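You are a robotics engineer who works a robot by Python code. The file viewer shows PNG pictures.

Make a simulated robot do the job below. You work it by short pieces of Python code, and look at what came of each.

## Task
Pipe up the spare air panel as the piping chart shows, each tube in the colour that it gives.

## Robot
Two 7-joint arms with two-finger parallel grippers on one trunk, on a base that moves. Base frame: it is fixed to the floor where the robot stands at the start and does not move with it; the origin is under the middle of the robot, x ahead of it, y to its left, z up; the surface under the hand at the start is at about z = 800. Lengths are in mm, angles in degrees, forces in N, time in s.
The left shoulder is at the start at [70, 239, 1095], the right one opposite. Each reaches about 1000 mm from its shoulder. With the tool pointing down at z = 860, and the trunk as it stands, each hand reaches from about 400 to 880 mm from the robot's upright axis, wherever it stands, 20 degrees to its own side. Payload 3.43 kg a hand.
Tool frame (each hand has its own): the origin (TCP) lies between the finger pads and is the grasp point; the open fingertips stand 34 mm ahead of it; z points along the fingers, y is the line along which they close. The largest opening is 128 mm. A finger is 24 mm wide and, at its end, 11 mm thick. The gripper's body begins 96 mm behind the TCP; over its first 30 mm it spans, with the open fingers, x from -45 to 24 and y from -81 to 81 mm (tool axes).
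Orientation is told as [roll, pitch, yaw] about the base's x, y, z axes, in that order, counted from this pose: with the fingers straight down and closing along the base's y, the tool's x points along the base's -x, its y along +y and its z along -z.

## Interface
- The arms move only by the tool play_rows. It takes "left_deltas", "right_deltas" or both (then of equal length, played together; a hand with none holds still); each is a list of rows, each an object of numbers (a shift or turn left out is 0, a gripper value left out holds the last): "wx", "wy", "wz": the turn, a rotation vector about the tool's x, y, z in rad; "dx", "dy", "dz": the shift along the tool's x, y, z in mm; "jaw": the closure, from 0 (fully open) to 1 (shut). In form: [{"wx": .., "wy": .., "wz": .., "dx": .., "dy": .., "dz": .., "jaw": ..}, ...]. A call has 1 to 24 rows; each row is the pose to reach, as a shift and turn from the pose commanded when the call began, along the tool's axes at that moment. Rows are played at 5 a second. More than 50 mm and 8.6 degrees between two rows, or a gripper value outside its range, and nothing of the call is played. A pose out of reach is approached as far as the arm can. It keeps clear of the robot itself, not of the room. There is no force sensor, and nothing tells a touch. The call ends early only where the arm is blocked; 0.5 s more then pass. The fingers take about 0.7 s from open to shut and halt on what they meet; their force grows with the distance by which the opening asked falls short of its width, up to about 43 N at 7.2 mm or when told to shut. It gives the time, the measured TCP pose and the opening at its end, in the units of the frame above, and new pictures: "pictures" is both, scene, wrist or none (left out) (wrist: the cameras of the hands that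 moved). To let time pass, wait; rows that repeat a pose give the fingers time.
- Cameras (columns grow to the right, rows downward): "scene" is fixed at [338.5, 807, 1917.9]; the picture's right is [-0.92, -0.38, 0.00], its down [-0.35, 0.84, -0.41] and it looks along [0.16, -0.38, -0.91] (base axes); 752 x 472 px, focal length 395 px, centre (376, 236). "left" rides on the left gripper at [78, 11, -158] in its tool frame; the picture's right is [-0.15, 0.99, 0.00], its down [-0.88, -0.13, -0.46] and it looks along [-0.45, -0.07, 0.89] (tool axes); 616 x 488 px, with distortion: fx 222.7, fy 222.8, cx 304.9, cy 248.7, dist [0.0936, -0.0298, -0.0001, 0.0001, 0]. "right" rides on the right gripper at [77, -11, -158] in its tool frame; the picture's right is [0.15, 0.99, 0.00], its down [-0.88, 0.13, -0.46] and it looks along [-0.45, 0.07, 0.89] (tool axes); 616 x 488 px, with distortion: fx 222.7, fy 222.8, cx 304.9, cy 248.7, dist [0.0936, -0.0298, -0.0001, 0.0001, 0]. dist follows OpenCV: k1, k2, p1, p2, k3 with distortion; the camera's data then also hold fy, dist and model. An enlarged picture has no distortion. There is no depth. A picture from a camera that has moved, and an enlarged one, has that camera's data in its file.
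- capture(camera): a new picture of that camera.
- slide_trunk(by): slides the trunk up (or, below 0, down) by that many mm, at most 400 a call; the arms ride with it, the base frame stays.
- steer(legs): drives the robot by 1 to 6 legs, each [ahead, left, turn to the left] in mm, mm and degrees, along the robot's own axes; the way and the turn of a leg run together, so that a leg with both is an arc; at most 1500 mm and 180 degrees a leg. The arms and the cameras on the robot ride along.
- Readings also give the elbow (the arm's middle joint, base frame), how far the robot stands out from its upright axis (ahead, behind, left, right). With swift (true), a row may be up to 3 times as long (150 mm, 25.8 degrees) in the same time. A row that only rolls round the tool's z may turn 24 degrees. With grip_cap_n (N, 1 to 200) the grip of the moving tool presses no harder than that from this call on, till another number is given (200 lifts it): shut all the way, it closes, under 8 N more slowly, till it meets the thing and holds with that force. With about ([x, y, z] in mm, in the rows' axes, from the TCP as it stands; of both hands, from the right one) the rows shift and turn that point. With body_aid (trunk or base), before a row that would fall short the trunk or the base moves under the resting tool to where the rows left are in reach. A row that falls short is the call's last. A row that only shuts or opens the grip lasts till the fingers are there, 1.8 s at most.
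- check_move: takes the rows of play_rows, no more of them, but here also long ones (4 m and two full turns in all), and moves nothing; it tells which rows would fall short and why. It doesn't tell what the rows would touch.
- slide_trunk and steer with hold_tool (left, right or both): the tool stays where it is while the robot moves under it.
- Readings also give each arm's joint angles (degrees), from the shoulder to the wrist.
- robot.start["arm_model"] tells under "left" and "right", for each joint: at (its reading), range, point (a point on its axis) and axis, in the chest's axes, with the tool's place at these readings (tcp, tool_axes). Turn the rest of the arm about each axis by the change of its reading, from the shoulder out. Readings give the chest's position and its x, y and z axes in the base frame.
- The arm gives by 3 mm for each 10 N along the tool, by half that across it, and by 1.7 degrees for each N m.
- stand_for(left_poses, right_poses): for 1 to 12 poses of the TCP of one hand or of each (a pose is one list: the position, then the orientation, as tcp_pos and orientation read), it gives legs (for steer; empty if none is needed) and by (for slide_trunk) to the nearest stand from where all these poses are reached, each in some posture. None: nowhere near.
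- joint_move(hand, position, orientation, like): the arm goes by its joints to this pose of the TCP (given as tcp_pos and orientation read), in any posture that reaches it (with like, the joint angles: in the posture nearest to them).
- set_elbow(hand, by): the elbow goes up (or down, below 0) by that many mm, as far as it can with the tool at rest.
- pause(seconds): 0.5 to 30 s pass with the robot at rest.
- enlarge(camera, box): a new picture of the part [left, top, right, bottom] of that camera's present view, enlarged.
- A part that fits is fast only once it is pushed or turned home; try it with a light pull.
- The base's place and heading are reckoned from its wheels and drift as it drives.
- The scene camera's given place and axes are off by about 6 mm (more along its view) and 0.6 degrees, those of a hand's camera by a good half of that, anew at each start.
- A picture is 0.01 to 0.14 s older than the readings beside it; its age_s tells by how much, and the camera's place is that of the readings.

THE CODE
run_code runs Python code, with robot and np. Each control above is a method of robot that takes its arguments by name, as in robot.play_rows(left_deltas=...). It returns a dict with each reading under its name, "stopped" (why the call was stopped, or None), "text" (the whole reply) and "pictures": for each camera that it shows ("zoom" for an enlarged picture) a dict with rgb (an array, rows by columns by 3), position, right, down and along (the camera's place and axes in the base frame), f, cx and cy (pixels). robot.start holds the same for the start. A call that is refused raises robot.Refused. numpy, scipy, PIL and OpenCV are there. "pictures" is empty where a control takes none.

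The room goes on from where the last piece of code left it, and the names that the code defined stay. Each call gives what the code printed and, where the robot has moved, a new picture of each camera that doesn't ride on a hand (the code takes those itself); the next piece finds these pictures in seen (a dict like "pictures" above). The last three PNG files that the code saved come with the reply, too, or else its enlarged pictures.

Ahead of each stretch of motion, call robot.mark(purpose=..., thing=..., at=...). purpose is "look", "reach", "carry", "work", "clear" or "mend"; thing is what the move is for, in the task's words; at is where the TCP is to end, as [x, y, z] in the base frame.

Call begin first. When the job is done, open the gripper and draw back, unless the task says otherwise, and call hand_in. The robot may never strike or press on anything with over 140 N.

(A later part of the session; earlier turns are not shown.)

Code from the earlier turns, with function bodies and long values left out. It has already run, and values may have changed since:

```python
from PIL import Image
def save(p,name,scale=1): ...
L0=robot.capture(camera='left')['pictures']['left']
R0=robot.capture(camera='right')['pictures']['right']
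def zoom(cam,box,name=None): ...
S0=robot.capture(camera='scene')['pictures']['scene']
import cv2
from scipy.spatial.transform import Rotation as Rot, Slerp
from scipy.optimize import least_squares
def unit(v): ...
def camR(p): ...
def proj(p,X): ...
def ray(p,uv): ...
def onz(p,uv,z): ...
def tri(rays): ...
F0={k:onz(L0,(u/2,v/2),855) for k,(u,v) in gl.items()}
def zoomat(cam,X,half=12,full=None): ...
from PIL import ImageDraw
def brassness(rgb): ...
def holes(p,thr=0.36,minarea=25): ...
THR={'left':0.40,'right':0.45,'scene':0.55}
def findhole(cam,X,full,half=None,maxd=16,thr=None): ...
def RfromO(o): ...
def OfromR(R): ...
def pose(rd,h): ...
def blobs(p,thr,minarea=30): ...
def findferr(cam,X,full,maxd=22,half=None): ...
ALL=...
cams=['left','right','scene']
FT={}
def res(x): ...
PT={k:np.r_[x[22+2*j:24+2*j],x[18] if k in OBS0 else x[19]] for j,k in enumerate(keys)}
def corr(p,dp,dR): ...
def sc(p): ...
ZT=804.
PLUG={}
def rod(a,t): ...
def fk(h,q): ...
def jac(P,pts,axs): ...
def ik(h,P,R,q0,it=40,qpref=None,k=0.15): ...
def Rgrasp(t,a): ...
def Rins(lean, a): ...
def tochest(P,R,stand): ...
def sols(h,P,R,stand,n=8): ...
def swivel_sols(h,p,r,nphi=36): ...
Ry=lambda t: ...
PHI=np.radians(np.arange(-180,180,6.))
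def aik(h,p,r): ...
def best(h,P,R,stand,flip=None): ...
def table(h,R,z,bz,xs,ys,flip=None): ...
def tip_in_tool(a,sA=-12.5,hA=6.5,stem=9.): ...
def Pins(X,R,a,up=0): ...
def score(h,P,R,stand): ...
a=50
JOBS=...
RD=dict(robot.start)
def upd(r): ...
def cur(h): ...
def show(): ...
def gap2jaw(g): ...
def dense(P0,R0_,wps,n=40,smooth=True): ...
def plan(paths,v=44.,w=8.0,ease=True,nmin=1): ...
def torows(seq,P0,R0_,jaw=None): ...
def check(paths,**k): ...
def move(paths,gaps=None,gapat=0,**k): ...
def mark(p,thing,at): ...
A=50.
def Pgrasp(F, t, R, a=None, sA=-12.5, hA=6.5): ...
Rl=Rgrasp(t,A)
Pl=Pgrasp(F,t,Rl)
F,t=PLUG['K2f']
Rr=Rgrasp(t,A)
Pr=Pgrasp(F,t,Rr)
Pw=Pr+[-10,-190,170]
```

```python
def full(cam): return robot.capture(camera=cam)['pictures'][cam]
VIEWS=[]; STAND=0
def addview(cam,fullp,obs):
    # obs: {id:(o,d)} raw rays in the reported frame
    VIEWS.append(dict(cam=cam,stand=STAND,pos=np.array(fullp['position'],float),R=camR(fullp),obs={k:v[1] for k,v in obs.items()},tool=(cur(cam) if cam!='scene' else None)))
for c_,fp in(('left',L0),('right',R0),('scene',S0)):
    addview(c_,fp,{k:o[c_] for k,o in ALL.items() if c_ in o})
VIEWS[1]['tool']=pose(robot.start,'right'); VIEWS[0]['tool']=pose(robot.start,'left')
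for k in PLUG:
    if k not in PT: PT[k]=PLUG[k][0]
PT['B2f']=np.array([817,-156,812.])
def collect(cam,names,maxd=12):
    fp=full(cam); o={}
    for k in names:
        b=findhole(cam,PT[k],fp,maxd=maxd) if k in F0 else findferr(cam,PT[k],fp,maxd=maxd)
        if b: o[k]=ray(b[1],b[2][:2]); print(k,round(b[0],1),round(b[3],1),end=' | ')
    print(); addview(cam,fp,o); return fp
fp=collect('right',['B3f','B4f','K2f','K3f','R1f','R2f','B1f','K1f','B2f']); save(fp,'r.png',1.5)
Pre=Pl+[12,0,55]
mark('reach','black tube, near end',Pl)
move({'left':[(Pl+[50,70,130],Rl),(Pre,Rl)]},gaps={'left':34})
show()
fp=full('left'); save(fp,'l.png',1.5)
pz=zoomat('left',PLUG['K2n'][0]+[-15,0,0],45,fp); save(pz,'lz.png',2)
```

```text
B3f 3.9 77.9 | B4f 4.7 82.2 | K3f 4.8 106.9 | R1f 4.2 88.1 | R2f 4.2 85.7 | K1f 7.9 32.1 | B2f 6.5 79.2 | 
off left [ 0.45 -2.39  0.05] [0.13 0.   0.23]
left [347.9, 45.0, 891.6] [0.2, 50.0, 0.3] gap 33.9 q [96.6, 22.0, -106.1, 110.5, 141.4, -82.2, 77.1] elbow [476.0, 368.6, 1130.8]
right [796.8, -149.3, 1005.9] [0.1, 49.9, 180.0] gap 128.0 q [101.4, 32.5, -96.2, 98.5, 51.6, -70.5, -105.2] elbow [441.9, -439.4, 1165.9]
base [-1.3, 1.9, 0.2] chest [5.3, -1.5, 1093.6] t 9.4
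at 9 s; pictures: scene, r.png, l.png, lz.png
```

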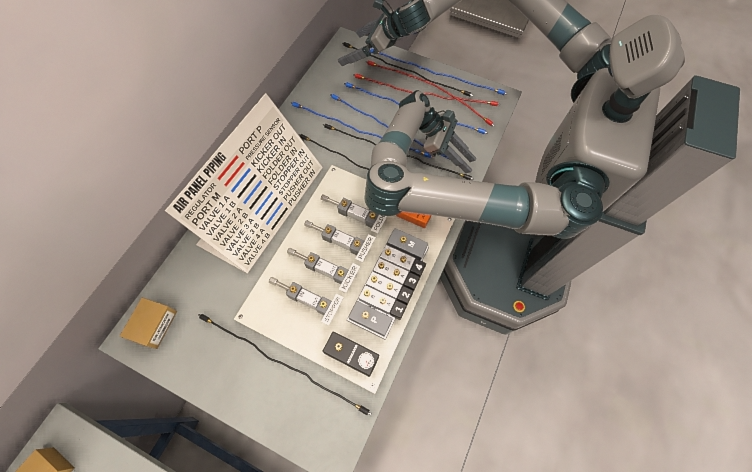

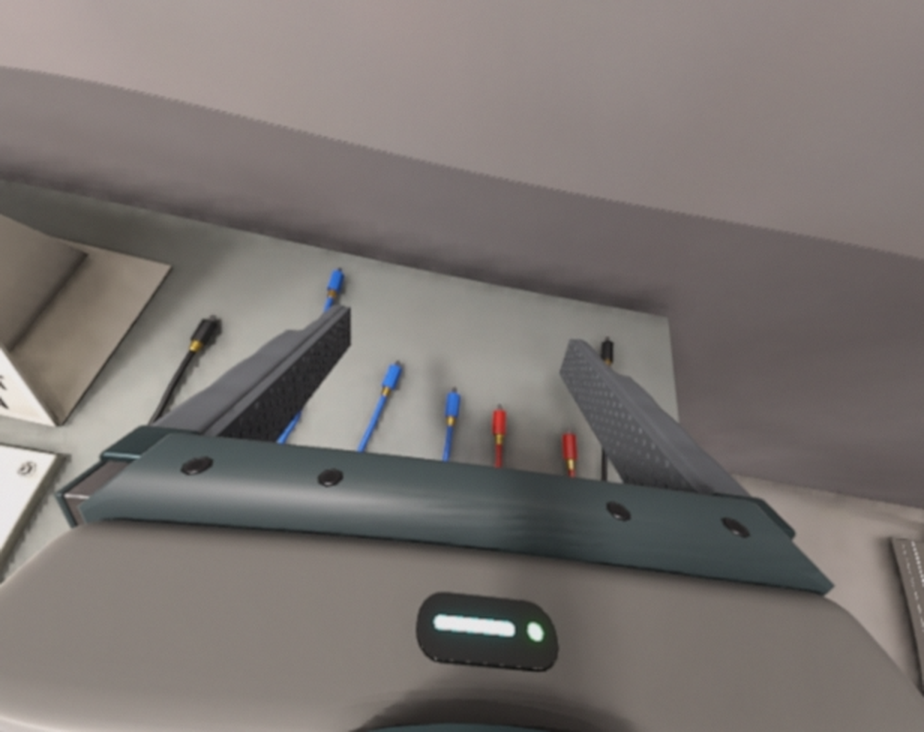

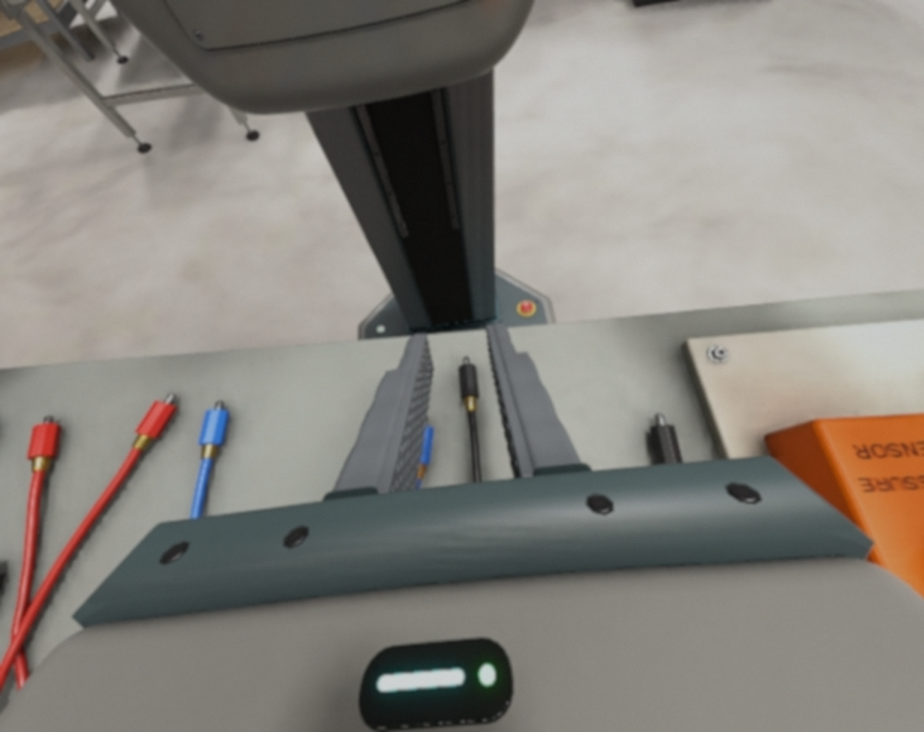

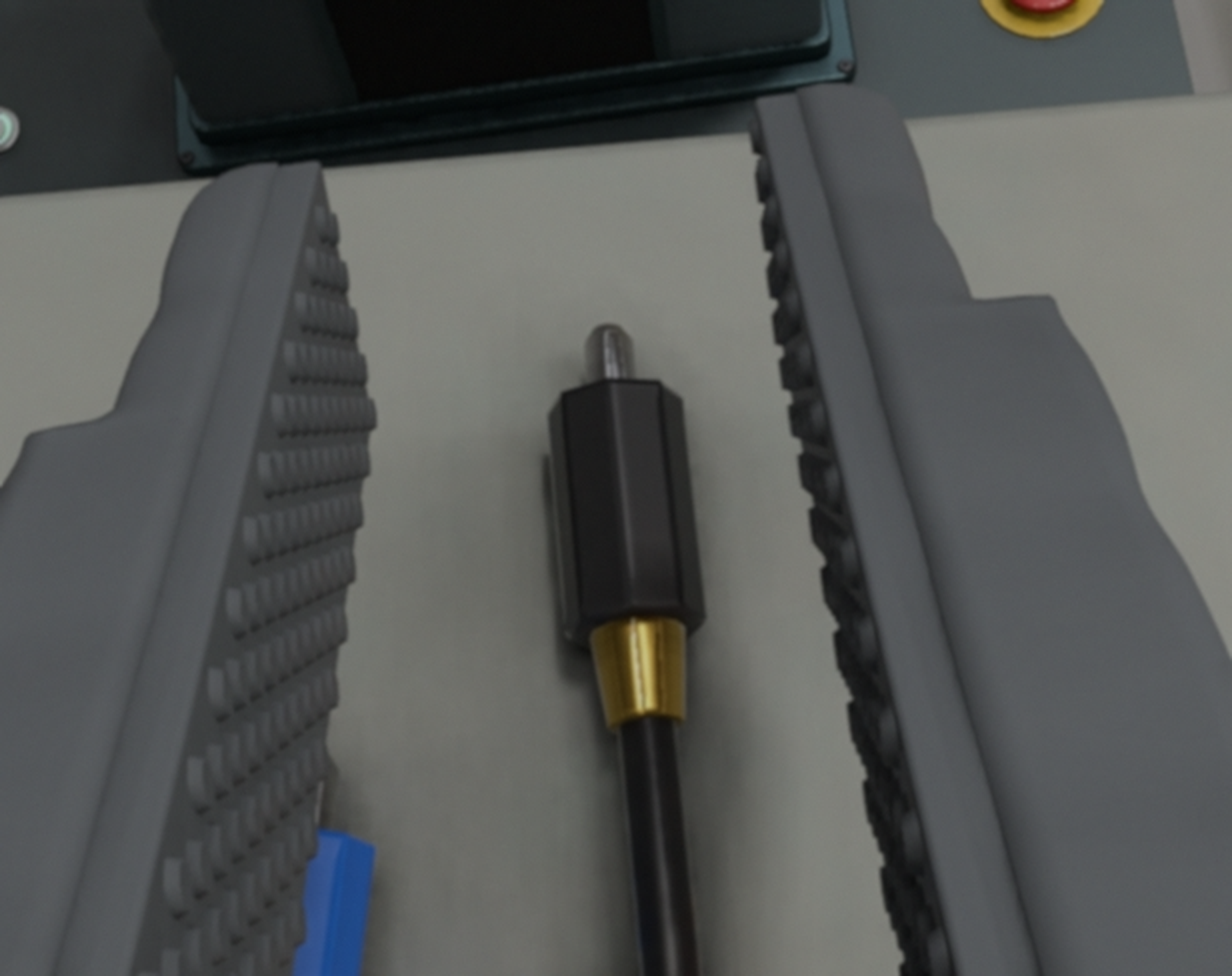

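```python
fp=collect('left',['K2n','B2n','R1n','R2n','K3n'])
def bundle(verbose=True):
    names=sorted({k for v in VIEWS for k in v['obs']}); ni={k:i for i,k in enumerate(names)}
    nv=len(VIEWS); o_v=22; o_p=o_v+6*nv
    def res(x):
        r=[]
        for i,c in enumerate(cams):
            s=(2,0.2) if c!='scene' else (6,0.6)
            r+=list(x[6*i:6*i+3]/s[0])+list(x[6*i+3:6*i+6]/s[1])
        zf,zp,yy,zz=x[18:22]
        for j,v in enumerate(VIEWS):
            i=cams.index(v['cam']); e=x[o_v+6*j:o_v+6*j+6]
            r+=list(e[:3]/(0.3 if i<2 else .01))+list(e[3:]/(0.05 if i<2 else .001))
            o=v['pos']+v['R']@x[6*i:6*i+3]+e[:3]; M=Rot.from_rotvec(np.radians(e[3:])).as_matrix()@v['R']@Rot.from_rotvec(np.radians(x[6*i+3:6*i+6])).as_matrix()@v['R'].T
            for k,d in v['obs'].items():
                X=np.r_[x[o_p+2*ni[k]:o_p+2*ni[k]+2],zf if k in F0 else zp]
                r+=list(np.cross(X-o,M@d)/(0.15 if k in F0 else 0.8))
        for j,h in enumerate(('left','right')):
            v=VIEWS[j]; P,R=v['tool']; o=v['pos']+v['R']@x[6*j:6*j+3]; M=v['R']@Rot.from_rotvec(np.radians(x[6*j+3:6*j+6])).as_matrix()@v['R'].T
            for c,(_,d) in zip([(12,-yy,zz),(-12,-yy,zz),(12,yy,zz),(-12,yy,zz)],FT[h]): r+=list(np.cross(P+R@np.array(c)-o,M@d)/0.4)
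        r+=[(yy-65)/1.5,(zz-34)/0.5]
        return np.array(r)
    x0=np.r_[np.zeros(18),869,812,66,34,np.zeros(6*nv),np.concatenate([PT[k][:2] for k in names])]
    s=least_squares(res,x0,loss='soft_l1'); x=s.x; sd=np.sqrt(np.diag(np.linalg.inv(s.jac.T@s.jac)))
    if verbose:
        for i,c in enumerate(cams): print(c,x[6*i:6*i+3],x[6*i+3:6*i+6],'sd',sd[6*i:6*i+6])
        print(x[18:22],sd[18:22],'max',np.abs(s.fun).max())
    for i,c in enumerate(cams): CAL[c]=(x[6*i:6*i+3].copy(),Rot.from_rotvec(np.radians(x[6*i+3:6*i+6])).as_matrix())
    for k in names: PT[k]=np.r_[x[o_p+2*ni[k]:o_p+2*ni[k]+2],x[18] if k in F0 else x[19]]
    return x
CAL={}
def cal(cam,p):
    R=camR(p); q=dict(p); q['position']=np.array(p['position'])+R@CAL[cam][0]; q['right'],q['down'],q['along']=(R@CAL[cam][1]).T; return q
x=bundle(); print(PT['K2n'])
pc=cal('left',pz)
zp=x[19]
for n,uv,dz in[('tip',(608,323),0.8),('front top L',(604,380),8),('front top R',(660,381),8),('front side R',(683,399),3.3),('front side L',(563,394),3.3),('rear top R',(680,615),8),('rear side R',(705,613),3.3),('rear side L',(577,625),3.3),('ferrule rear top',(645,716),3.7),('stem L',(585,365),0),('stem R',(633,360),0),('ferr L',(591,635),0),('ferr R',(686,628),0),('ferr L2',(609,725),0),('ferr R2',(686,718),0),('tube L',(625,800),0),('tube R',(686,800),0)]:
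    print(n,onz(pc,(uv[0]/2,uv[1]/2),zp+dz))
P,R=cur('left')
for uv in[(321,163),(755,100),(375,412)]:
    o,d=ray(pc,(uv[0]/2,uv[1]/2)); o=R.T@(o-P); d=R.T@d; print(o+d*(34-o[2])/d[2])
```

```text
K2n 4.9 92.7 | B2n 5.1 107.8 | R1n 5.2 114.2 | R2n 5.5 147.9 | 
left [-0.63 -1.31  3.6 ] [-0.   -0.05  0.14] sd [0.39 0.47 1.03 0.09 0.08 0.08]
right [-0.2  -0.7  -0.04] [-0.23 -0.32 -0.16] sd [0.44 0.57 1.03 0.11 0.09 0.08]
scene [ 5.31  3.22 -2.68] [-0.6   0.22 -0.41] sd [2.27 2.03 2.05 0.1  0.11 0.07]
[867.19 810.18  65.95  33.84] [1.12 1.21 0.38 0.5 ] max 2.8532571889373415
[337.92  46.62 810.18]
tip [299.13  47.55 810.98]
front top L [309.17  46.7  818.18]
front top R [310.14  52.53 818.18]
front side R [310.45  54.64 813.48]
front side L [308.01  41.96 813.48]
rear top R [336.08  51.6  818.18]
rear side R [334.59  54.07 813.48]
rear side L [334.13  40.85 813.48]
ferrule rear top [344.8   46.75 813.88]
stem L [303.41  44.49 810.18]
stem R [303.58  49.76 810.18]
ferr L [334.28  41.97 810.18]
ferr R [334.83  51.88 810.18]
ferr L2 [344.17  42.82 810.18]
ferr R2 [344.44  50.74 810.18]
tube L [352.19  43.6  810.18]
tube R [352.95  49.74 810.18]
[ 11.91 -16.65  34.  ]
[11.93 19.1  34.  ]
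[-11.11 -16.41  34.  ]
at 9 s; pictures: 203_zoom.png, 204_zoom.png, 205_zoom.png
```

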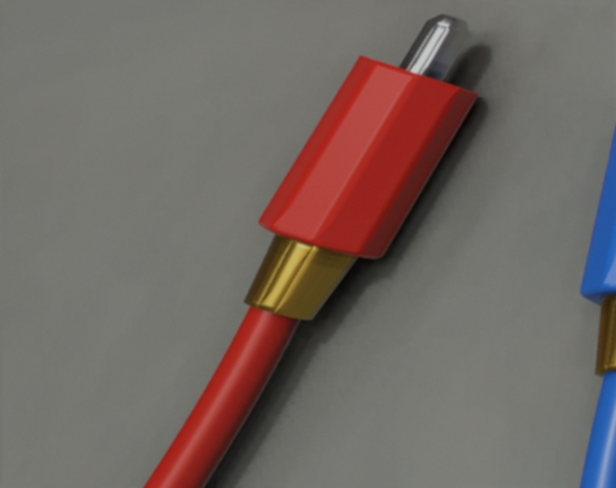

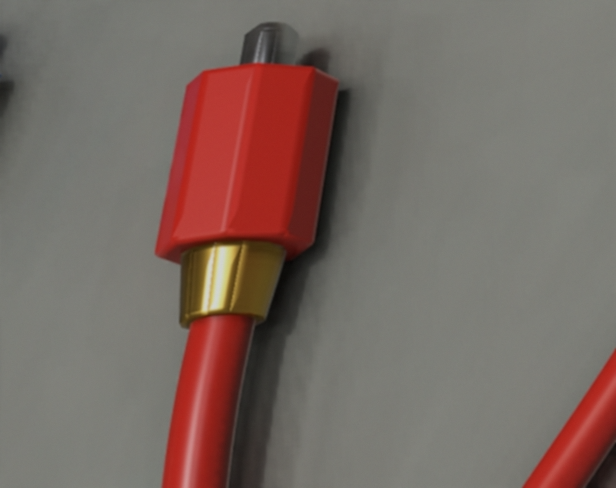

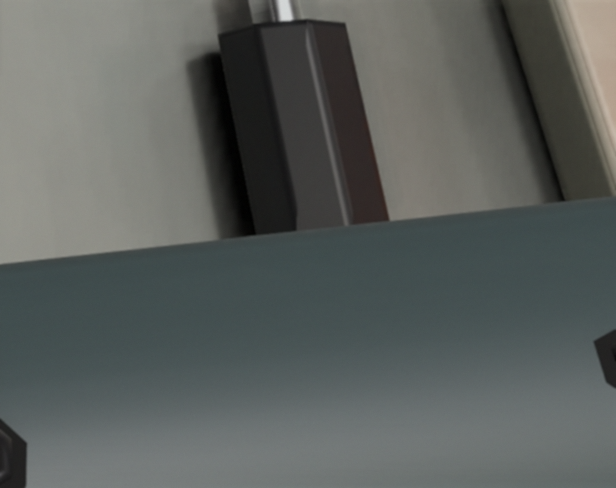

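```python
DIM=dict(rb=8.0,lb=26.,ls=11.,rs=2.6,rf1=5.1,rf2=3.9,lf=10.,rt=3.0,ch=1.5)
def frame_t(t,up=(0,0,1)):
    t=unit(t); u=np.array(up,float); u=unit(u-t*(u@t)); return np.array([u,np.cross(t,u),t]).T
_ang=np.linspace(0,2*np.pi,32,endpoint=False)
def ring(s,r,ang=_ang): return np.stack([r*np.cos(ang),r*np.sin(ang),np.full(len(ang),s)],1)
def parts(roll,D=None):
    # plug frame: origin at body's front face, z toward the tip
    D=D or DIM; o=np.radians(22.5+45*np.arange(8)+roll)
    return [np.vstack([ring(0,D['rb'],o),ring(-D['lb']+0.8,D['rb'],o),ring(-D['lb'],D['rb']-0.8,o)]),
            np.vstack([ring(0,D['rs']),ring(D['ls']-D['ch'],D['rs']),ring(D['ls'],D['rs']-D['ch']*0.75)]),
            np.vstack([ring(-D['lb'],D['rf1']),ring(-D['lb']-D['lf'],D['rf2'])])]
def outline(p,O,M,roll,D=None,step=3.,use=(0,1,2)):
    ps=parts(roll,D); uv=[proj(p,O+q@M.T) for q in ps]; hl=[cv2.convexHull(u.astype(np.float32),returnPoints=False)[:,0] for u in uv]
    out=[]
    for i in use:
        H=hl[i]; cen=uv[i][H].mean(0)
        for a_,b_ in zip(H,np.roll(H,-1)):
            e=uv[i][b_]-uv[i][a_]; L=np.linalg.norm(e)
            if L<0.3: continue
            n=np.array([e[1],-e[0]])/L
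            if n@(uv[i][a_]-cen)<0: n=-n
            m=max(1,int(round(L/step)))
            for f in(np.arange(m)+.5)/m:
                q=uv[i][a_]+f*e
                ins=[j for j in range(3) if j!=i and cv2.pointPolygonTest(uv[j][hl[j]].astype(np.float32),(float(q[0]),float(q[1])),True)>-1.0]
                if ins:
                    if i!=0: continue
                    # body edge in front of stem / ferrule is still an edge
                    ct=(p['position']-O)@M[:,2]
                    if (1 in ins and ct>0) or (2 in ins and ct<-DIM['lb']): continue
                out.append((i,a_,b_,f,n,min(L/m/step,1.)))
    return out,uv
def edgesearch(p,Q,N,rad):
    im=p.get('_lab')
    if im is None:
        im=cv2.GaussianBlur(cv2.cvtColor(p['rgb'],cv2.COLOR_RGB2LAB).astype(np.float32),(0,0),0.8); im[...,1:]*=1.6; p['_lab']=im
    s=np.arange(-rad-1,rad+1.01,0.5); G=Q[:,None,:]+s[None,:,None]*N[:,None,:]-0.5
    pr=cv2.remap(im,G[...,0].astype(np.float32),G[...,1].astype(np.float32),cv2.INTER_LINEAR,borderMode=cv2.BORDER_REPLICATE)
    g=np.linalg.norm(pr[:,4:]-pr[:,:-4],axis=2); s=s[2:-2]
    gw=g*np.exp(-0.5*(s/(rad*0.9))**2); k=gw.argmax(1); i=np.arange(len(k))
    kk=np.clip(k,1,len(s)-2); den=g[i,kk-1]-2*g[i,kk]+g[i,kk+1]; off=np.where(den<-1e-3,np.clip(0.5*(g[i,kk-1]-g[i,kk+1])/np.minimum(den,-1e-3),-1,1),0)
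    return s[kk]+off*0.5,g[i,k]
def fitplug(pics,x0,tofr,sig,rads=(12,8,5,3,2.5,2),masks=None,use=(0,1,2)):
    """tofr(x)->(O,M,roll,D); sig: prior sd about x0"""
    x=np.array(x0,float); sig=np.array(sig,float)
    for rad in rads:
        O,M,roll,D=tofr(x); data=[]
        for j,p in enumerate(pics):
            ol,uv=outline(p,O,M,roll,D,use=use)
            I=np.array([o[:3] for o in ol]); f=np.array([o[3] for o in ol]); N=np.array([o[4] for o in ol]); w=np.array([o[5] for o in ol])
            Q=np.array([uv[i][a_]*(1-ff)+uv[i][b_]*ff for (i,a_,b_),ff in zip(I,f)])
            pxmm=p['f']/((O-p['position'])@p['along'])
            s,g=edgesearch(p,Q,N,max(2,rad*min(1,pxmm/5)))
            w=np.sqrt(w)*np.clip(g/14,0,1)*((Q[:,0]>3)&(Q[:,1]>3)&(Q[:,0]<p['rgb'].shape[1]-3)&(Q[:,1]<p['rgb'].shape[0]-3))
            if masks and masks[j] is not None: w=w*masks[j](Q,I[:,0])
            data.append((I,f,N,Q+s[:,None]*N,w))
        def res(x):
            O,M,roll,D=tofr(x); ps=parts(roll,D); off=np.cumsum([0]+[len(q) for q in ps]); X=O+np.vstack(ps)@M.T; r=[(x-x0)/sig]
            for p,(I,f,N,T,w) in zip(pics,data):
                uv=proj(p,X); Q=uv[off[I[:,0]]+I[:,1]]*(1-f[:,None])+uv[off[I[:,0]]+I[:,2]]*f[:,None]
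                e=((Q-T)*N).sum(1); sc_=max(0.7,rad/4); r.append(w*np.sign(e)*np.sqrt(2*np.log1p((e/sc_)**2/2))*sc_/1.5)
            return np.concatenate(r)
        s=least_squares(res,x,x_scale=np.minimum(sig,1),max_nfev=25); x=s.x
    rms=np.sqrt((s.fun[len(x):]**2).mean())*1.5
    return x,rms,np.sqrt(np.diag(np.linalg.inv(s.jac.T@s.jac)))
def overlay(p,O,M,roll,D=None,pts=(),crop=130,scale=3,center=None,gamma=0.75):
    ol,uv=outline(p,O,M,roll,D); c=proj(p,O-10*M[:,2]) if center is None else center
    x0,y0=int(c[0]-crop),int(c[1]-crop)
    rgb=(255*(p['rgb']/255.)**gamma).astype(np.uint8)
    im=Image.fromarray(rgb).crop((x0,y0,x0+2*crop,y0+2*crop)).resize((int(2*crop*scale),int(2*crop*scale)),Image.BICUBIC); dr=ImageDraw.Draw(im)
    for i,a_,b_,f,n,w in ol:
        q=(uv[i][a_]*(1-f)+uv[i][b_]*f-[x0,y0])*scale; dr.ellipse([q[0]-1,q[1]-1,q[0]+1,q[1]+1],fill=(0,255,0))
    for X in pts:
        q=(proj(p,X)-[x0,y0])*scale; dr.ellipse([q[0]-1.2,q[1]-1.2,q[0]+1.2,q[1]+1.2],fill=(255,0,255))
    return np.array(im)
def hdg(h,pitch=0): h=np.radians(h);pitch=np.radians(pitch); return np.array([np.cos(h)*np.cos(pitch),np.sin(h)*np.cos(pitch),np.sin(pitch)])
dk=list(DIM)
def tof(x): return np.array([x[0],x[1],810.2]),frame_t(hdg(x[2])),x[3],dict(zip(dk,x[4:]))
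x,rms,sd=fitplug([pc],[309.5,47.2,180,10]+[DIM[k] for k in dk],tof,[5,5,5,30]+[0.7]*len(dk))
print(x,rms,sd); Image.fromarray(overlay(pc,*tof(x))).save('o.png')
```

```text
[308.97  46.38 180.39  28.84   7.95  25.37  10.36   1.59   5.1    4.18   8.62   3.     2.02] 0.598675752890389 [0.1  0.06 0.18 3.79 0.06 0.24 0.3  0.11 0.25 0.15 0.27 0.7  0.44]
at 9 s; pictures: o.png
```

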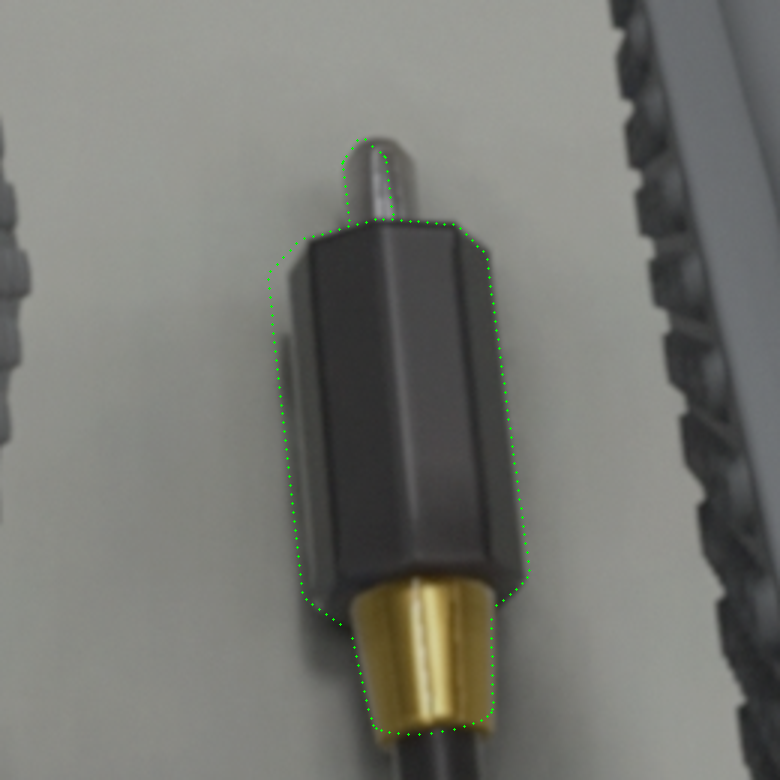

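```python
DIM.update(rb=7.3,rs=2.5,ls=10.5,lb=26,lf=9.5)
fp=full('left'); ims=[]
for k in('B2n','R1n','R2n'):
    F=PT[k]; t=PLUG[k][1]; p=cal('left',zoomat('left',F+15*t,36,fp)); h0=np.degrees(np.arctan2(t[1],t[0]))
    O0=F+30*t; bestf=None
    for r0 in(0,15,30):
        x,rms,sd=fitplug([p],[O0[0],O0[1],h0,r0]+[DIM[k] for k in dk],tof,[5,5,5,30]+[0.5]*len(dk))
        if bestf is None or rms<bestf[1]: bestf=(x,rms)
    print(k,*bestf); ims.append(overlay(p,*tof(bestf[0]),crop=170,scale=1.6))
Image.fromarray(np.hstack(ims)).save('o.png')
```

```text
B2n [ 318.61 -150.71  179.09   22.66    7.51   25.95    9.24    2.7     4.9     4.04    8.89    3.      1.65] 0.3068665320309359
R1n [ 306.22 -193.8   158.21  -54.36    7.59   25.94   10.27    1.29    4.99    3.99    9.97    3.      1.73] 0.2851686682867159
R2n [ 312.16 -288.78 -168.02   21.63    7.51   25.92    9.32    2.7     4.97    4.19    7.85    3.      1.72] 0.3390875290931827
at 9 s; pictures: o.png
```

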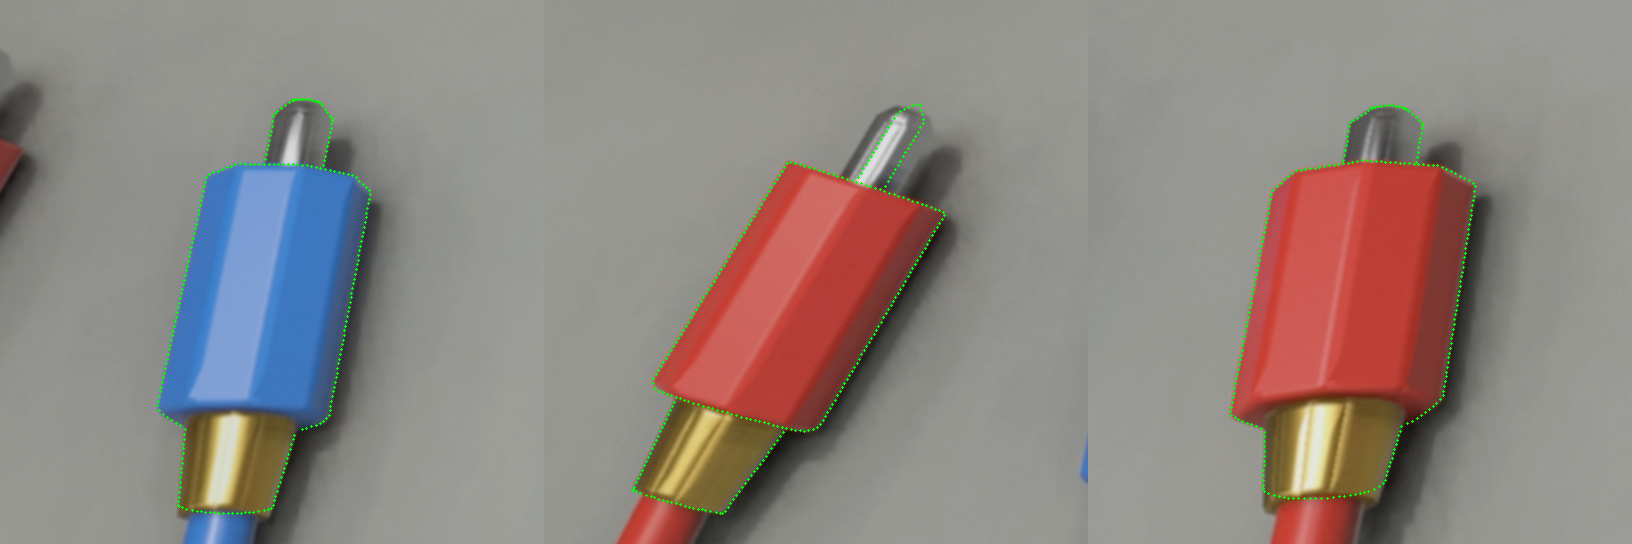

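```python
DIM.update(rb=7.5,lb=26.,ls=10.,rs=2.6,rf1=5.,rf2=4.,lf=10.,ch=1.8)
ZP=810.
def locate(cam,O0,h0,z=None,half=None,wide=True,freez=False):
    """plug lying on the table; O = centre of the body's front face"""
    z=ZP if z is None else z
    fp=full(cam); t=hdg(h0); O0=np.array([O0[0],O0[1],z])
    p=cal(cam,zoomat(cam,O0-13*t,half or (30 if cam=='scene' else 42),fp))
    bl=[]
    for h in blobs(p,THR[cam]*0.85):
        X=onz(p,h[:2],z); ar=h[2]*(np.dot(X-p['position'],p['along'])/p['f'])**2
        if ar>15: bl.append((np.linalg.norm(X-(O0-31*t)),X))
    if bl and wide and min(b[0] for b in bl)<25: O0=min(bl,key=lambda b:b[0])[1]+31*t
    f=lambda x:(np.array([x[0],x[1],x[4]]),frame_t(hdg(x[2])),x[3],None); out=[]
    F=O0-31*t
    for dh in((0,-8,8) if wide else(0,)):
        for r0 in(0,22):
            O1=F+31*hdg(h0+dh)
            x,rms,sd=fitplug([p],[O1[0],O1[1],h0+dh,r0,z],f,[5,5,8,30,5 if freez else .01],rads=(9,6,4,2.5,2))
            ol,uv=outline(p,*f(x)); Q=np.array([uv[i][a_]*(1-ff)+uv[i][b_]*ff for i,a_,b_,ff,n,w in ol]); s_,g=edgesearch(p,Q,np.array([o[4] for o in ol]),1.0)
            out.append((np.minimum(g,35).mean(),x,rms))
    g,x,rms=max(out,key=lambda o:o[0])
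    return f(x)[0],x[2],dict(p=p,g=round(g,1),rms=round(rms,2),roll=round(x[3]),im=overlay(p,*f(x),crop=140 if cam!='scene' else 70,scale=2 if cam!='scene' else 4))
O,h_,i1=locate('left',[309.5,47.2],180); print(O,h_,i1['g'],i1['rms'],i1['roll'])
O2,h2,i2=locate('scene',[309.5,47.2],180); print(O2,h2,i2['g'],i2['rms'],i2['roll'])
Image.fromarray(np.hstack([i1['im'],i2['im']])).save('o.png')
for k in('B2n','R1n','R2n'):
    t=PLUG[k][1]; a_=locate('left',PT[k]+30*t,np.degrees(np.arctan2(t[1],t[0])),freez=True); b_=locate('scene',PT[k]+30*t,np.degrees(np.arctan2(t[1],t[0]))); print(k,a_[:2],b_[:2])
```

```text
[308.69  47.2  810.  ] 179.01256562772187 22.3 0.53 -5
[306.73  46.65 810.  ] 179.1979954315081 30.2 0.55 -9
B2n (array([ 316.3 , -156.42,  803.96]), np.float64(185.29597716640765)) (array([ 317.35, -152.47,  810.  ]), np.float64(180.868353125002))
R1n (array([ 305.84, -194.8 ,  809.37]), np.float64(158.41994115318957)) (array([ 304.62, -195.43,  810.  ]), np.float64(159.48173905616136))
R2n (array([ 311.89, -289.93,  809.38]), np.float64(-167.93359007483625)) (array([ 311.17, -289.24,  810.  ]), np.float64(-168.31653414533181))
at 9 s; pictures: o.png
```

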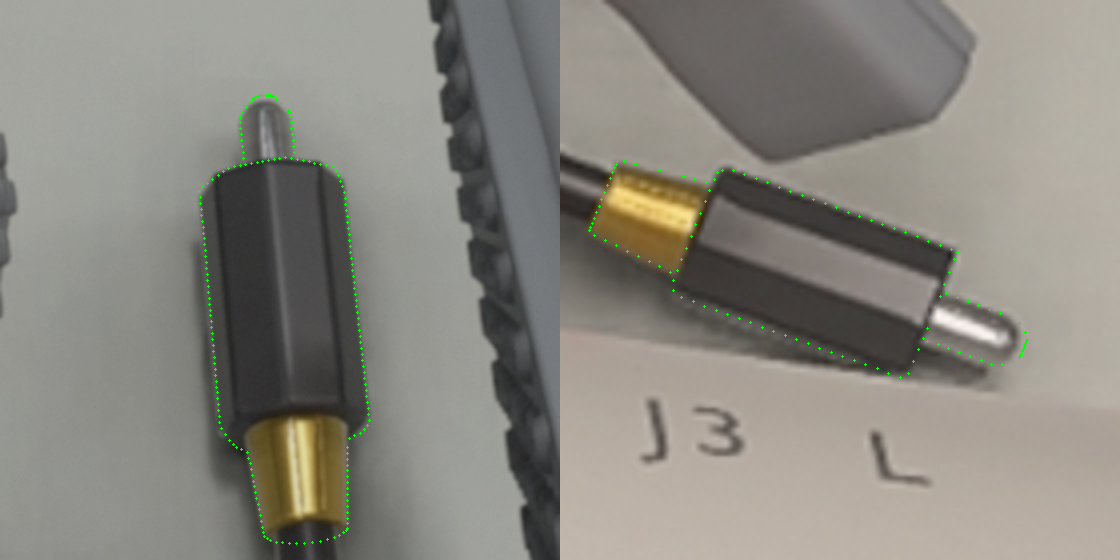

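```python
def O_in_tool(a=None,sA=-12.5,hA=6.3): return tip_in_tool(a or A,sA,hA,0.)
def gpose(O,h,a=None,sA=-12.5,hA=6.3):
    R=Rgrasp(hdg(h),a or A); return np.array(O)-R@O_in_tool(a,sA,hA),R
Pg,Rg=gpose([308.8,46.7,810],179.3); print(Pg)
move({'left':[(Pg,Rg)]},v=25)
show()
O,h_,i1=locate('left',[309,47.2],180); print(O,h_,i1['g'],i1['rms'],i1['roll'])
ps=sc(zoomat('scene',[320,47,815],25)); save(ps,'s.png',1.5); save(i1['p'],'l.png',1.5)
```

```text
[339.63  46.32 834.75]
off left [-0.93  1.98  1.25] [ 0.13  0.2  -0.05]
left [338.7, 48.3, 836.0] [0.2, 50.2, -0.6] gap 33.9 q [93.1, 20.9, -109.8, 110.5, 137.3, -79.1, 75.1] elbow [480.2, 364.4, 1098.3]
right [796.9, -149.3, 1006.0] [0.1, 49.9, 180.0] gap 128.0 q [101.9, 32.4, -96.0, 98.4, 52.2, -70.7, -105.6] elbow [444.3, -443.8, 1163.6]
base [-1.3, 1.9, 0.2] chest [5.3, -0.2, 1086.4] t 10.7
[311.32  47.29 810.  ] 179.01457648382768 20.7 0.6 17
at 11 s; pictures: scene, s.png, l.png
```

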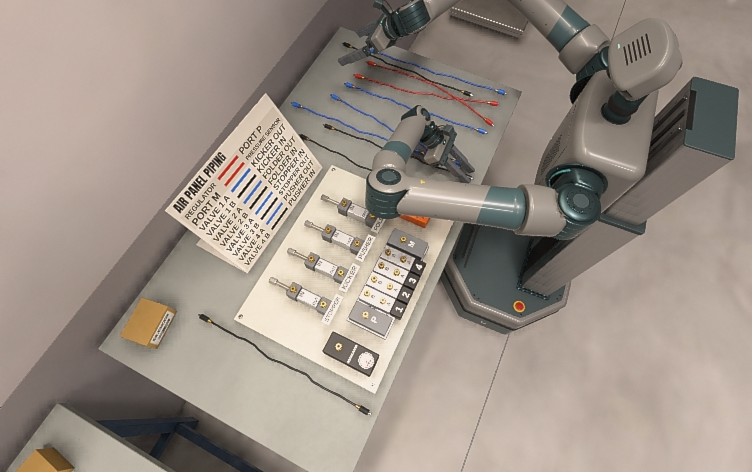

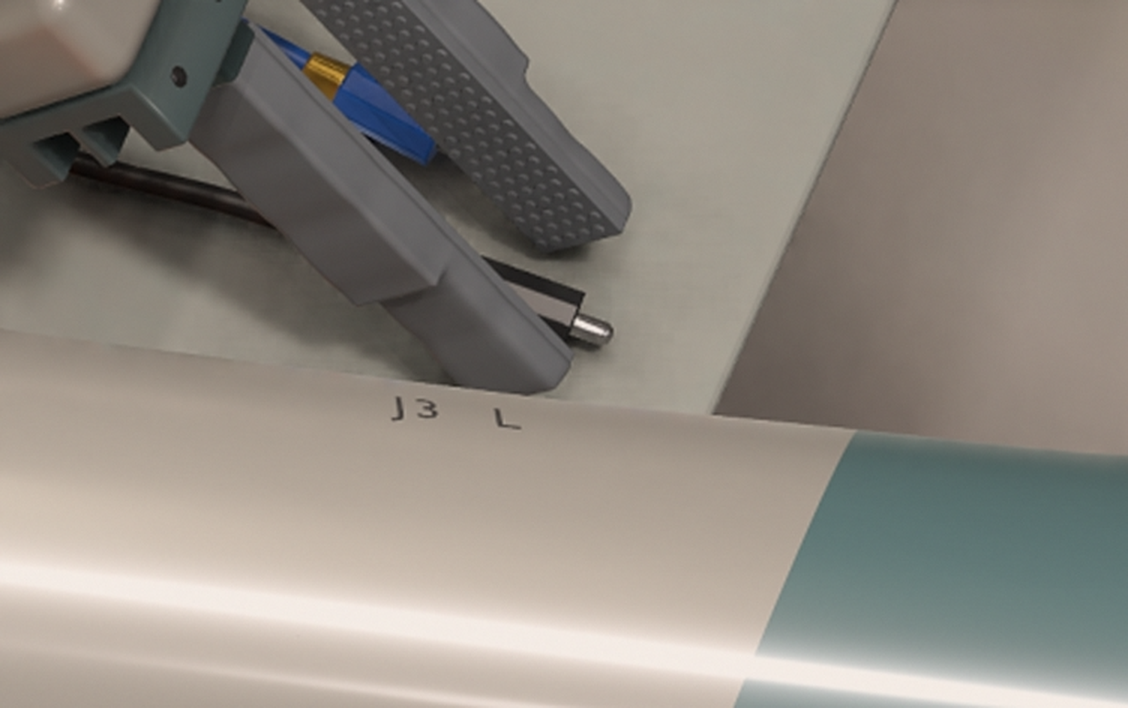

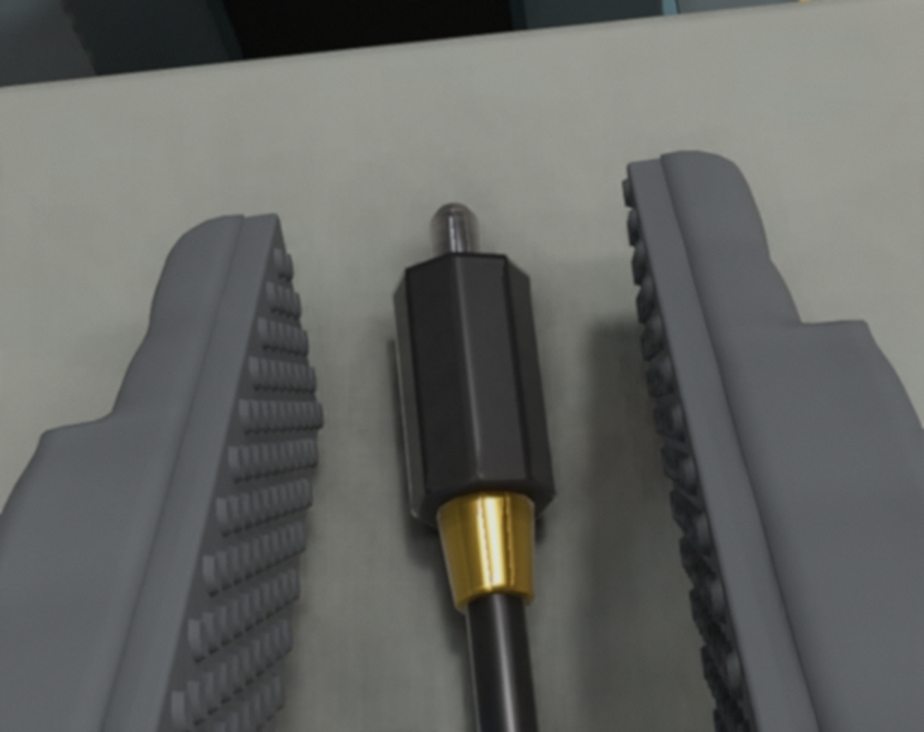

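```python
pl=i1['p']; P,R=cur('left')
def T2(a,b): 
    X,e=tri([ray(pl,np.array(a)/1.5),ray(ps,np.array(b)/1.5)]); return X,np.array(e),R.T@(X-P)
print('tip',*T2((454,209),(611,334)))
print('finger -y corner B',*T2((277,214),(622,233)))
print('finger -y corner A',*T2((316,420),(548,252)))
print(P+R@[12,-18,34],P+R@[-12,-18,34])
print(onz(pl,(454/1.5,203/1.5),810.8),onz(pl,(456/1.5,254/1.5),817.3))
Image.fromarray(i1['im']).save('o.png')
```

```text
tip [297.97  46.04 807.22] [2.57 2.57] [ 3.95 -2.86 49.69]
finger -y corner B [303.78  28.54 821.22] [2.36 2.36] [ 10.86 -20.25  36.06]
finger -y corner A [318.47  27.79 803.09] [3.06 3.06] [-12.47 -20.85  36.38]
[304.66  30.77 823.42] [320.03  30.61 804.98]
[301.71  47.87 810.8 ] [311.52  47.73 817.3 ]
at 11 s; pictures: o.png
```

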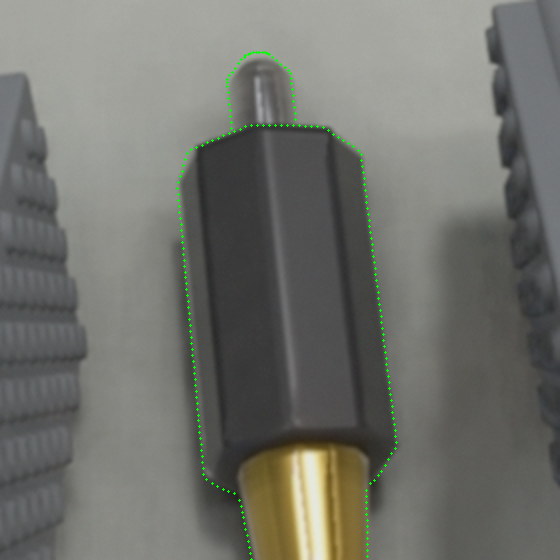

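```python
fp=full('left'); P,R=cur('left')
for v in VIEWS:
    if v['tool']: 
        Pt,Rt=v['tool']; print(v['cam'],Rt.T@(v['pos']-Pt),Rot.from_matrix(Rt.T@v['R']).as_rotvec(degrees=True))
print('now',R.T@(fp['position']-P),Rot.from_matrix(R.T@camR(fp)).as_rotvec(degrees=True))
fr=full('right'); Pr_,Rr_=cur('right'); print('right now',Rr_.T@(fr['position']-Pr_),Rot.from_matrix(Rr_.T@camR(fr)).as_rotvec(degrees=True))
for uv in[(277,214),(628,165),(316,420)]:
    o,d=ray(pl,np.array(uv)/1.5); o=R.T@(o-P); d=R.T@d; print(o+d*(34-o[2])/d[2])
print(robot.capture(camera='left')['text'])
```

```text
left [  78.6    11.33 -157.52] [-20.09 -23.25  96.29]
right [  76.26  -11.67 -158.3 ] [-22.34 -19.24  79.85]
right [  78.48  -12.25 -157.83] [-22.41 -19.06  79.92]
left [  78.1    12.48 -157.35] [-19.94 -23.13  96.48]
now [  76.44   10.61 -158.02] [-20.1  -23.12  96.49]
right now [  80.27  -11.62 -159.  ] [-22.39 -19.31  79.94]
[  9.68 -18.49  34.  ]
[ 9.47 17.62 34.  ]
[-14.09 -18.86  34.  ]
taken
at 11 s; pictures: none, as the robot has not moved
```

```python
NOM={}
for h in('left','right'):
    vs=[v for v in VIEWS if v['cam']==h]
    NOM[h]=(np.array([78,11,-158.]) if h=='left' else np.array([77,-11,-158.]),Rot.from_matrix([v['tool'][1].T@v['R'] for v in vs]).mean().as_matrix())
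def dcam(p,uv): return camR(p).T@ray(p,uv)[1]
FTC={h:[(sx,sy,127.9,VIEWS[j]['R'].T@d) for (sx,sy),(_,d) in zip([(1,-1),(-1,-1),(1,1),(-1,1)],FT[h])] for j,h in enumerate(('left','right'))}
FTC['left']+=[(1,-1,33.9,dcam(pl,np.array((277,214))/1.5)),(1,1,33.9,dcam(pl,np.array((628,165))/1.5))]
def bundle(verbose=True):
    names=sorted({k for v in VIEWS for k in v['obs']}); ni={k:i for i,k in enumerate(names)}
    nv=len(VIEWS); ns=max(v['stand'] for v in VIEWS); o_s=22; o_v=o_s+3*ns; o_p=o_v+6*nv
    rv=lambda e:Rot.from_rotvec(np.radians(e)).as_matrix()
    pre=[(np.array([ni[k] for k in v['obs']],int),np.array([k in F0 for k in v['obs']]),np.array([v['R'].T@d for d in v['obs'].values()]).reshape(-1,3)) for v in VIEWS]
    def res(x):
        r=[]
        for i,c in enumerate(cams):
            s=(2,0.22) if c!='scene' else (6,0.6)
            r+=[x[6*i:6*i+3]/s[0],x[6*i+3:6*i+6]/s[1]]
        zf,zp,yy,zz=x[18:22]; XY=x[o_p:].reshape(-1,2); SS=np.vstack([np.zeros(3),x[o_s:o_v].reshape(-1,3)]); r.append((SS/[30,30,2]).ravel())
        for j,v in enumerate(VIEWS):
            i=cams.index(v['cam']); e=x[o_v+6*j:o_v+6*j+6]
            r+=[e[:3]/(0.8 if i<2 else .01),e[3:]/(0.08 if i<2 else .001)]
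            if i<2:
                P,R=v['tool']; n=NOM[v['cam']]; R=rv(e[3:])@R; P=P+e[:3]
                r.append((P+R@n[0]-v['pos'])/1.3)
                o=P+R@(n[0]+x[6*i:6*i+3]); M=R@n[1]@rv(x[6*i+3:6*i+6])
                s_=SS[v['stand']]; Q=rv([0,0,s_[2]]); o=Q@(o-[500,400,0])+[500+s_[0],400+s_[1],0]; M=Q@M
            else: o=v['pos']+v['R']@x[12:15]; M=v['R']@rv(x[15:18])
            ii,isf,d=pre[j]
            if len(ii): X=np.c_[XY[ii],np.where(isf,zf,zp)]; r.append((np.cross(X-o,d@M.T)/np.where(isf,0.15,1.2)[:,None]).ravel())
        for j,h in enumerate(('left','right')):
            n=NOM[h]; o=n[0]+x[6*j:6*j+3]; M=n[1]@rv(x[6*j+3:6*j+6])
            for sx,sy,g,d in FTC[h]: r.append(np.cross(np.array([12*sx,sy*(g/2+yy),zz])-o,M@d)/0.3)
        r.append([(yy-1)/1.0,(zz-34)/0.4])
        return np.concatenate(r)
    x0=np.r_[np.zeros(18),868,810,1,34,np.zeros(3*ns+6*nv),np.concatenate([PT[k][:2] for k in names])]
    s=least_squares(res,x0,loss='soft_l1'); x=s.x; sd=np.sqrt(np.diag(np.linalg.inv(s.jac.T@s.jac)))
    if verbose:
        for i,c in enumerate(cams): print(c,x[6*i:6*i+3],x[6*i+3:6*i+6],'sd',sd[6*i:6*i+6])
        print(x[18:22],sd[18:22],'max',np.abs(s.fun).max()); print('stands',x[o_s:o_v].reshape(-1,3)); print(x[o_v:o_p].reshape(-1,6))
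    for j,h in enumerate(('left','right')): MNT[h]=(NOM[h][0]+x[6*j:6*j+3],NOM[h][1]@rv(x[6*j+3:6*j+6]))
    CAL['scene']=(x[12:15].copy(),rv(x[15:18]))
    for k in names: PT[k]=np.r_[x[o_p+2*ni[k]:o_p+2*ni[k]+2],x[18] if k in F0 else x[19]]
    return x
MNT={}
def cal(cam,p,tool=None):
    q=dict(p); q.pop('_lab',None)
    if cam=='scene':
        R=camR(p); q['position']=np.array(p['position'])+R@CAL[cam][0]; M=R@CAL[cam][1]
    else:
        P,R=tool or cur(cam); q['position']=P+R@MNT[cam][0]; M=R@MNT[cam][1]
    q['right'],q['down'],q['along']=M.T; return q
x=bundle()
O,h_,i1=locate('left',[309,47.2],180); P,R=cur('left'); print(O,h_,i1['g'],R.T@(O-P),O_in_tool())
O,h_,i1=locate('left',[309,47.2],180,freez=True); print(O,h_,i1['g'],R.T@(O-P))
Image.fromarray(i1['im']).save('o.png')
```

```text
left [-0.32 -0.5   5.7 ] [-0.05 -0.02  0.08] sd [0.56 0.42 1.04 0.12 0.1  0.09]
right [-1.26 -0.97  1.64] [-0.11 -0.34 -0.15] sd [0.6  0.5  1.04 0.13 0.12 0.1 ]
scene [ 3.89  3.29 -0.73] [-0.62  0.29 -0.4 ] sd [2.81 2.43 2.39 0.12 0.13 0.09]
[865.9  808.61   1.38  33.89] [1.37 1.6  0.33 0.4 ] max 3.1510173611160517
stands []
[[ 0.13  0.08 -0.12 -0.01 -0.02  0.  ]
 [ 0.13 -0.28  0.17 -0.04 -0.    0.07]
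 [ 0.    0.   -0.   -0.   -0.   -0.  ]
 [ 0.26  0.31  0.12  0.01  0.01 -0.04]
 [-0.31  0.45 -0.06 -0.01  0.   -0.  ]]
[308.97  47.69 810.  ] 179.1936890828247 20.2 [-0.95 -1.06 39.48] [ 0.86  0.   39.53]
[307.68  47.6  807.5 ] 179.18006569389544 21.9 [-2.05 -1.18 42.07]
at 11 s; pictures: o.png
```

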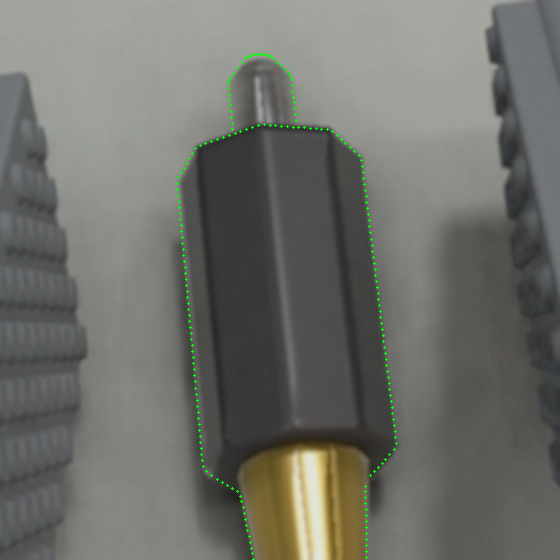

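```python
ZP=808.
O,h_,i1=locate('left',[309,47.2],180); Pg,Rg=gpose(O,h_); P,R=cur('left'); print(Pg-P)
def descend_close(h,Pg,Rg,v=22):
    seq=plan({h:[(Pg,Rg)]},v=v)[h]; jw=[None]*len(seq)+[1.0,1.0]; seq=seq+[seq[-1]]*2
    r=upd(robot.play_rows(**{h+'_deltas':torows(seq,*cur(h),jw)})); print(h,'gap',RD[h+'_finger_gap'],'off',cur(h)[0]-Pg)
descend_close('left',Pg,Rg)
def handzoom(h,half=40):
    P,R=cur(h); fp=full(h); X=P+R@O_in_tool()
    return cal(h,zoomat(h,X-R@[6,0,7],half,cal(h,fp)))
p=handzoom('left'); save(p,'l.png',1.6)
```

```text
[ 0.06 -1.12 -3.25]
left gap 13.4 off [-0.56  0.42 -0.45]
at 12 s; pictures: scene, l.png
```

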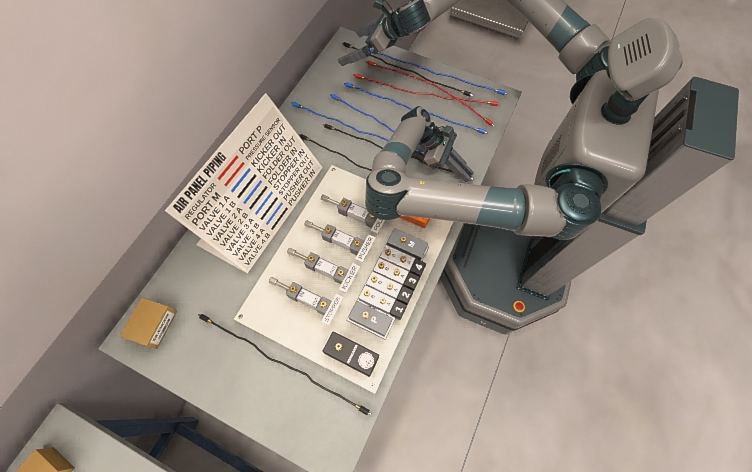

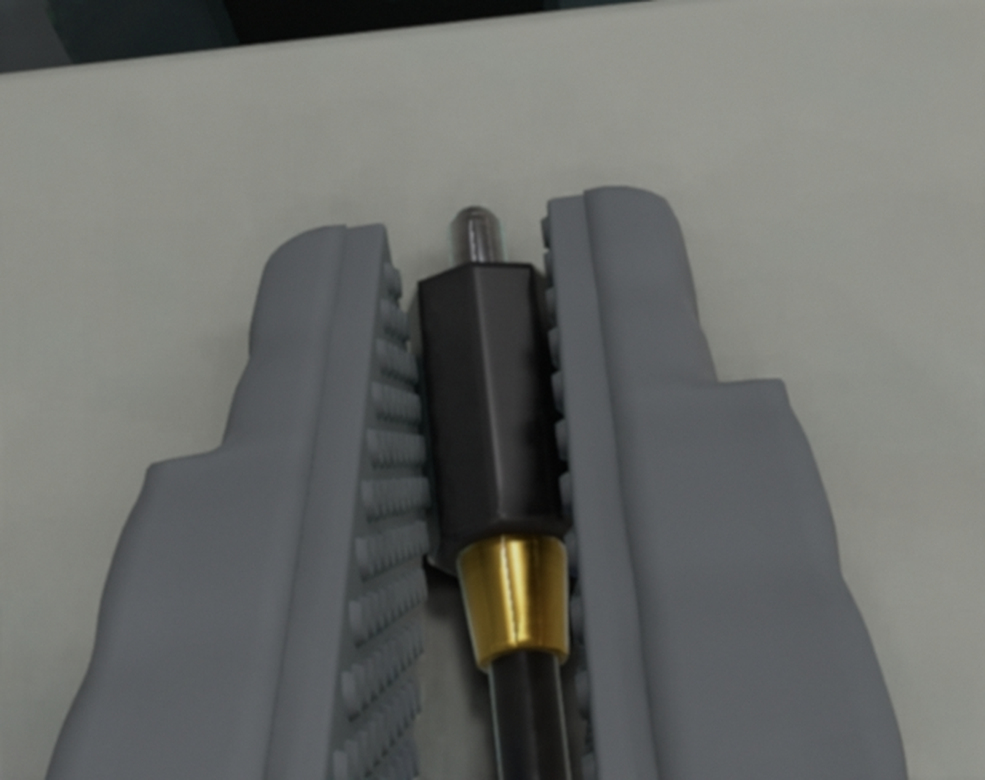

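```python
Of,hf,i2=locate('scene',PT['K2f'][:2]+[31,0],0); print(Of,hf,i2['g'])
Pr,Rr=gpose(Of,hf)
P,R=cur('left'); Pr0,Rr0=cur('right')
Rw=RfromO([0,0,0])
paths={'left':[(P+[10,15,70],R),(np.array([450,200,945.]),Rw)],'right':[(Pr0*0.8+0.2*(Pr+[0,0,150]),Rr),(Pr+[-12,0,55],Rr)]}
r=check(paths)
if 'every row' in r['text']:
    mark('reach','black tube, far end',Pr)
    move(paths,gaps={'right':34}); show()
    O,h_,i1=locate('right',Of,hf); print(O,h_,i1['g'],i1['rms']); save(i1['p'],'r.png',1.5); Image.fromarray(i1['im']).save('o.png')
    save(zoom('scene',[300,90,480,260]),'s.png',1.5)
```

```text
[838.98  40.08 808.  ] -0.9571526931082419 25.5
9 rows: every row is in reach
off right [0.15 1.7  1.45] [ 0.06 -0.   -0.37]
left [450.1, 200.1, 944.6] [0.3, 0.1, -0.3] gap 13.4 q [118.1, 45.2, -107.3, 130.3, 106.8, -80.4, 80.5] elbow [360.3, 518.3, 1232.8]
right [796.3, 42.3, 889.2] [-0.1, 50.0, 178.6] gap 33.7 q [91.3, 8.5, -98.9, 84.7, 41.1, -74.6, -91.5] elbow [498.1, -269.2, 1090.6]
base [-1.3, 1.9, 0.2] chest [4.4, 1.6, 1087.4] t 14.9
[841.93  39.97 808.  ] -8.344328709980836 7.2 0.33
at 15 s; pictures: scene, r.png, o.png, s.png
```

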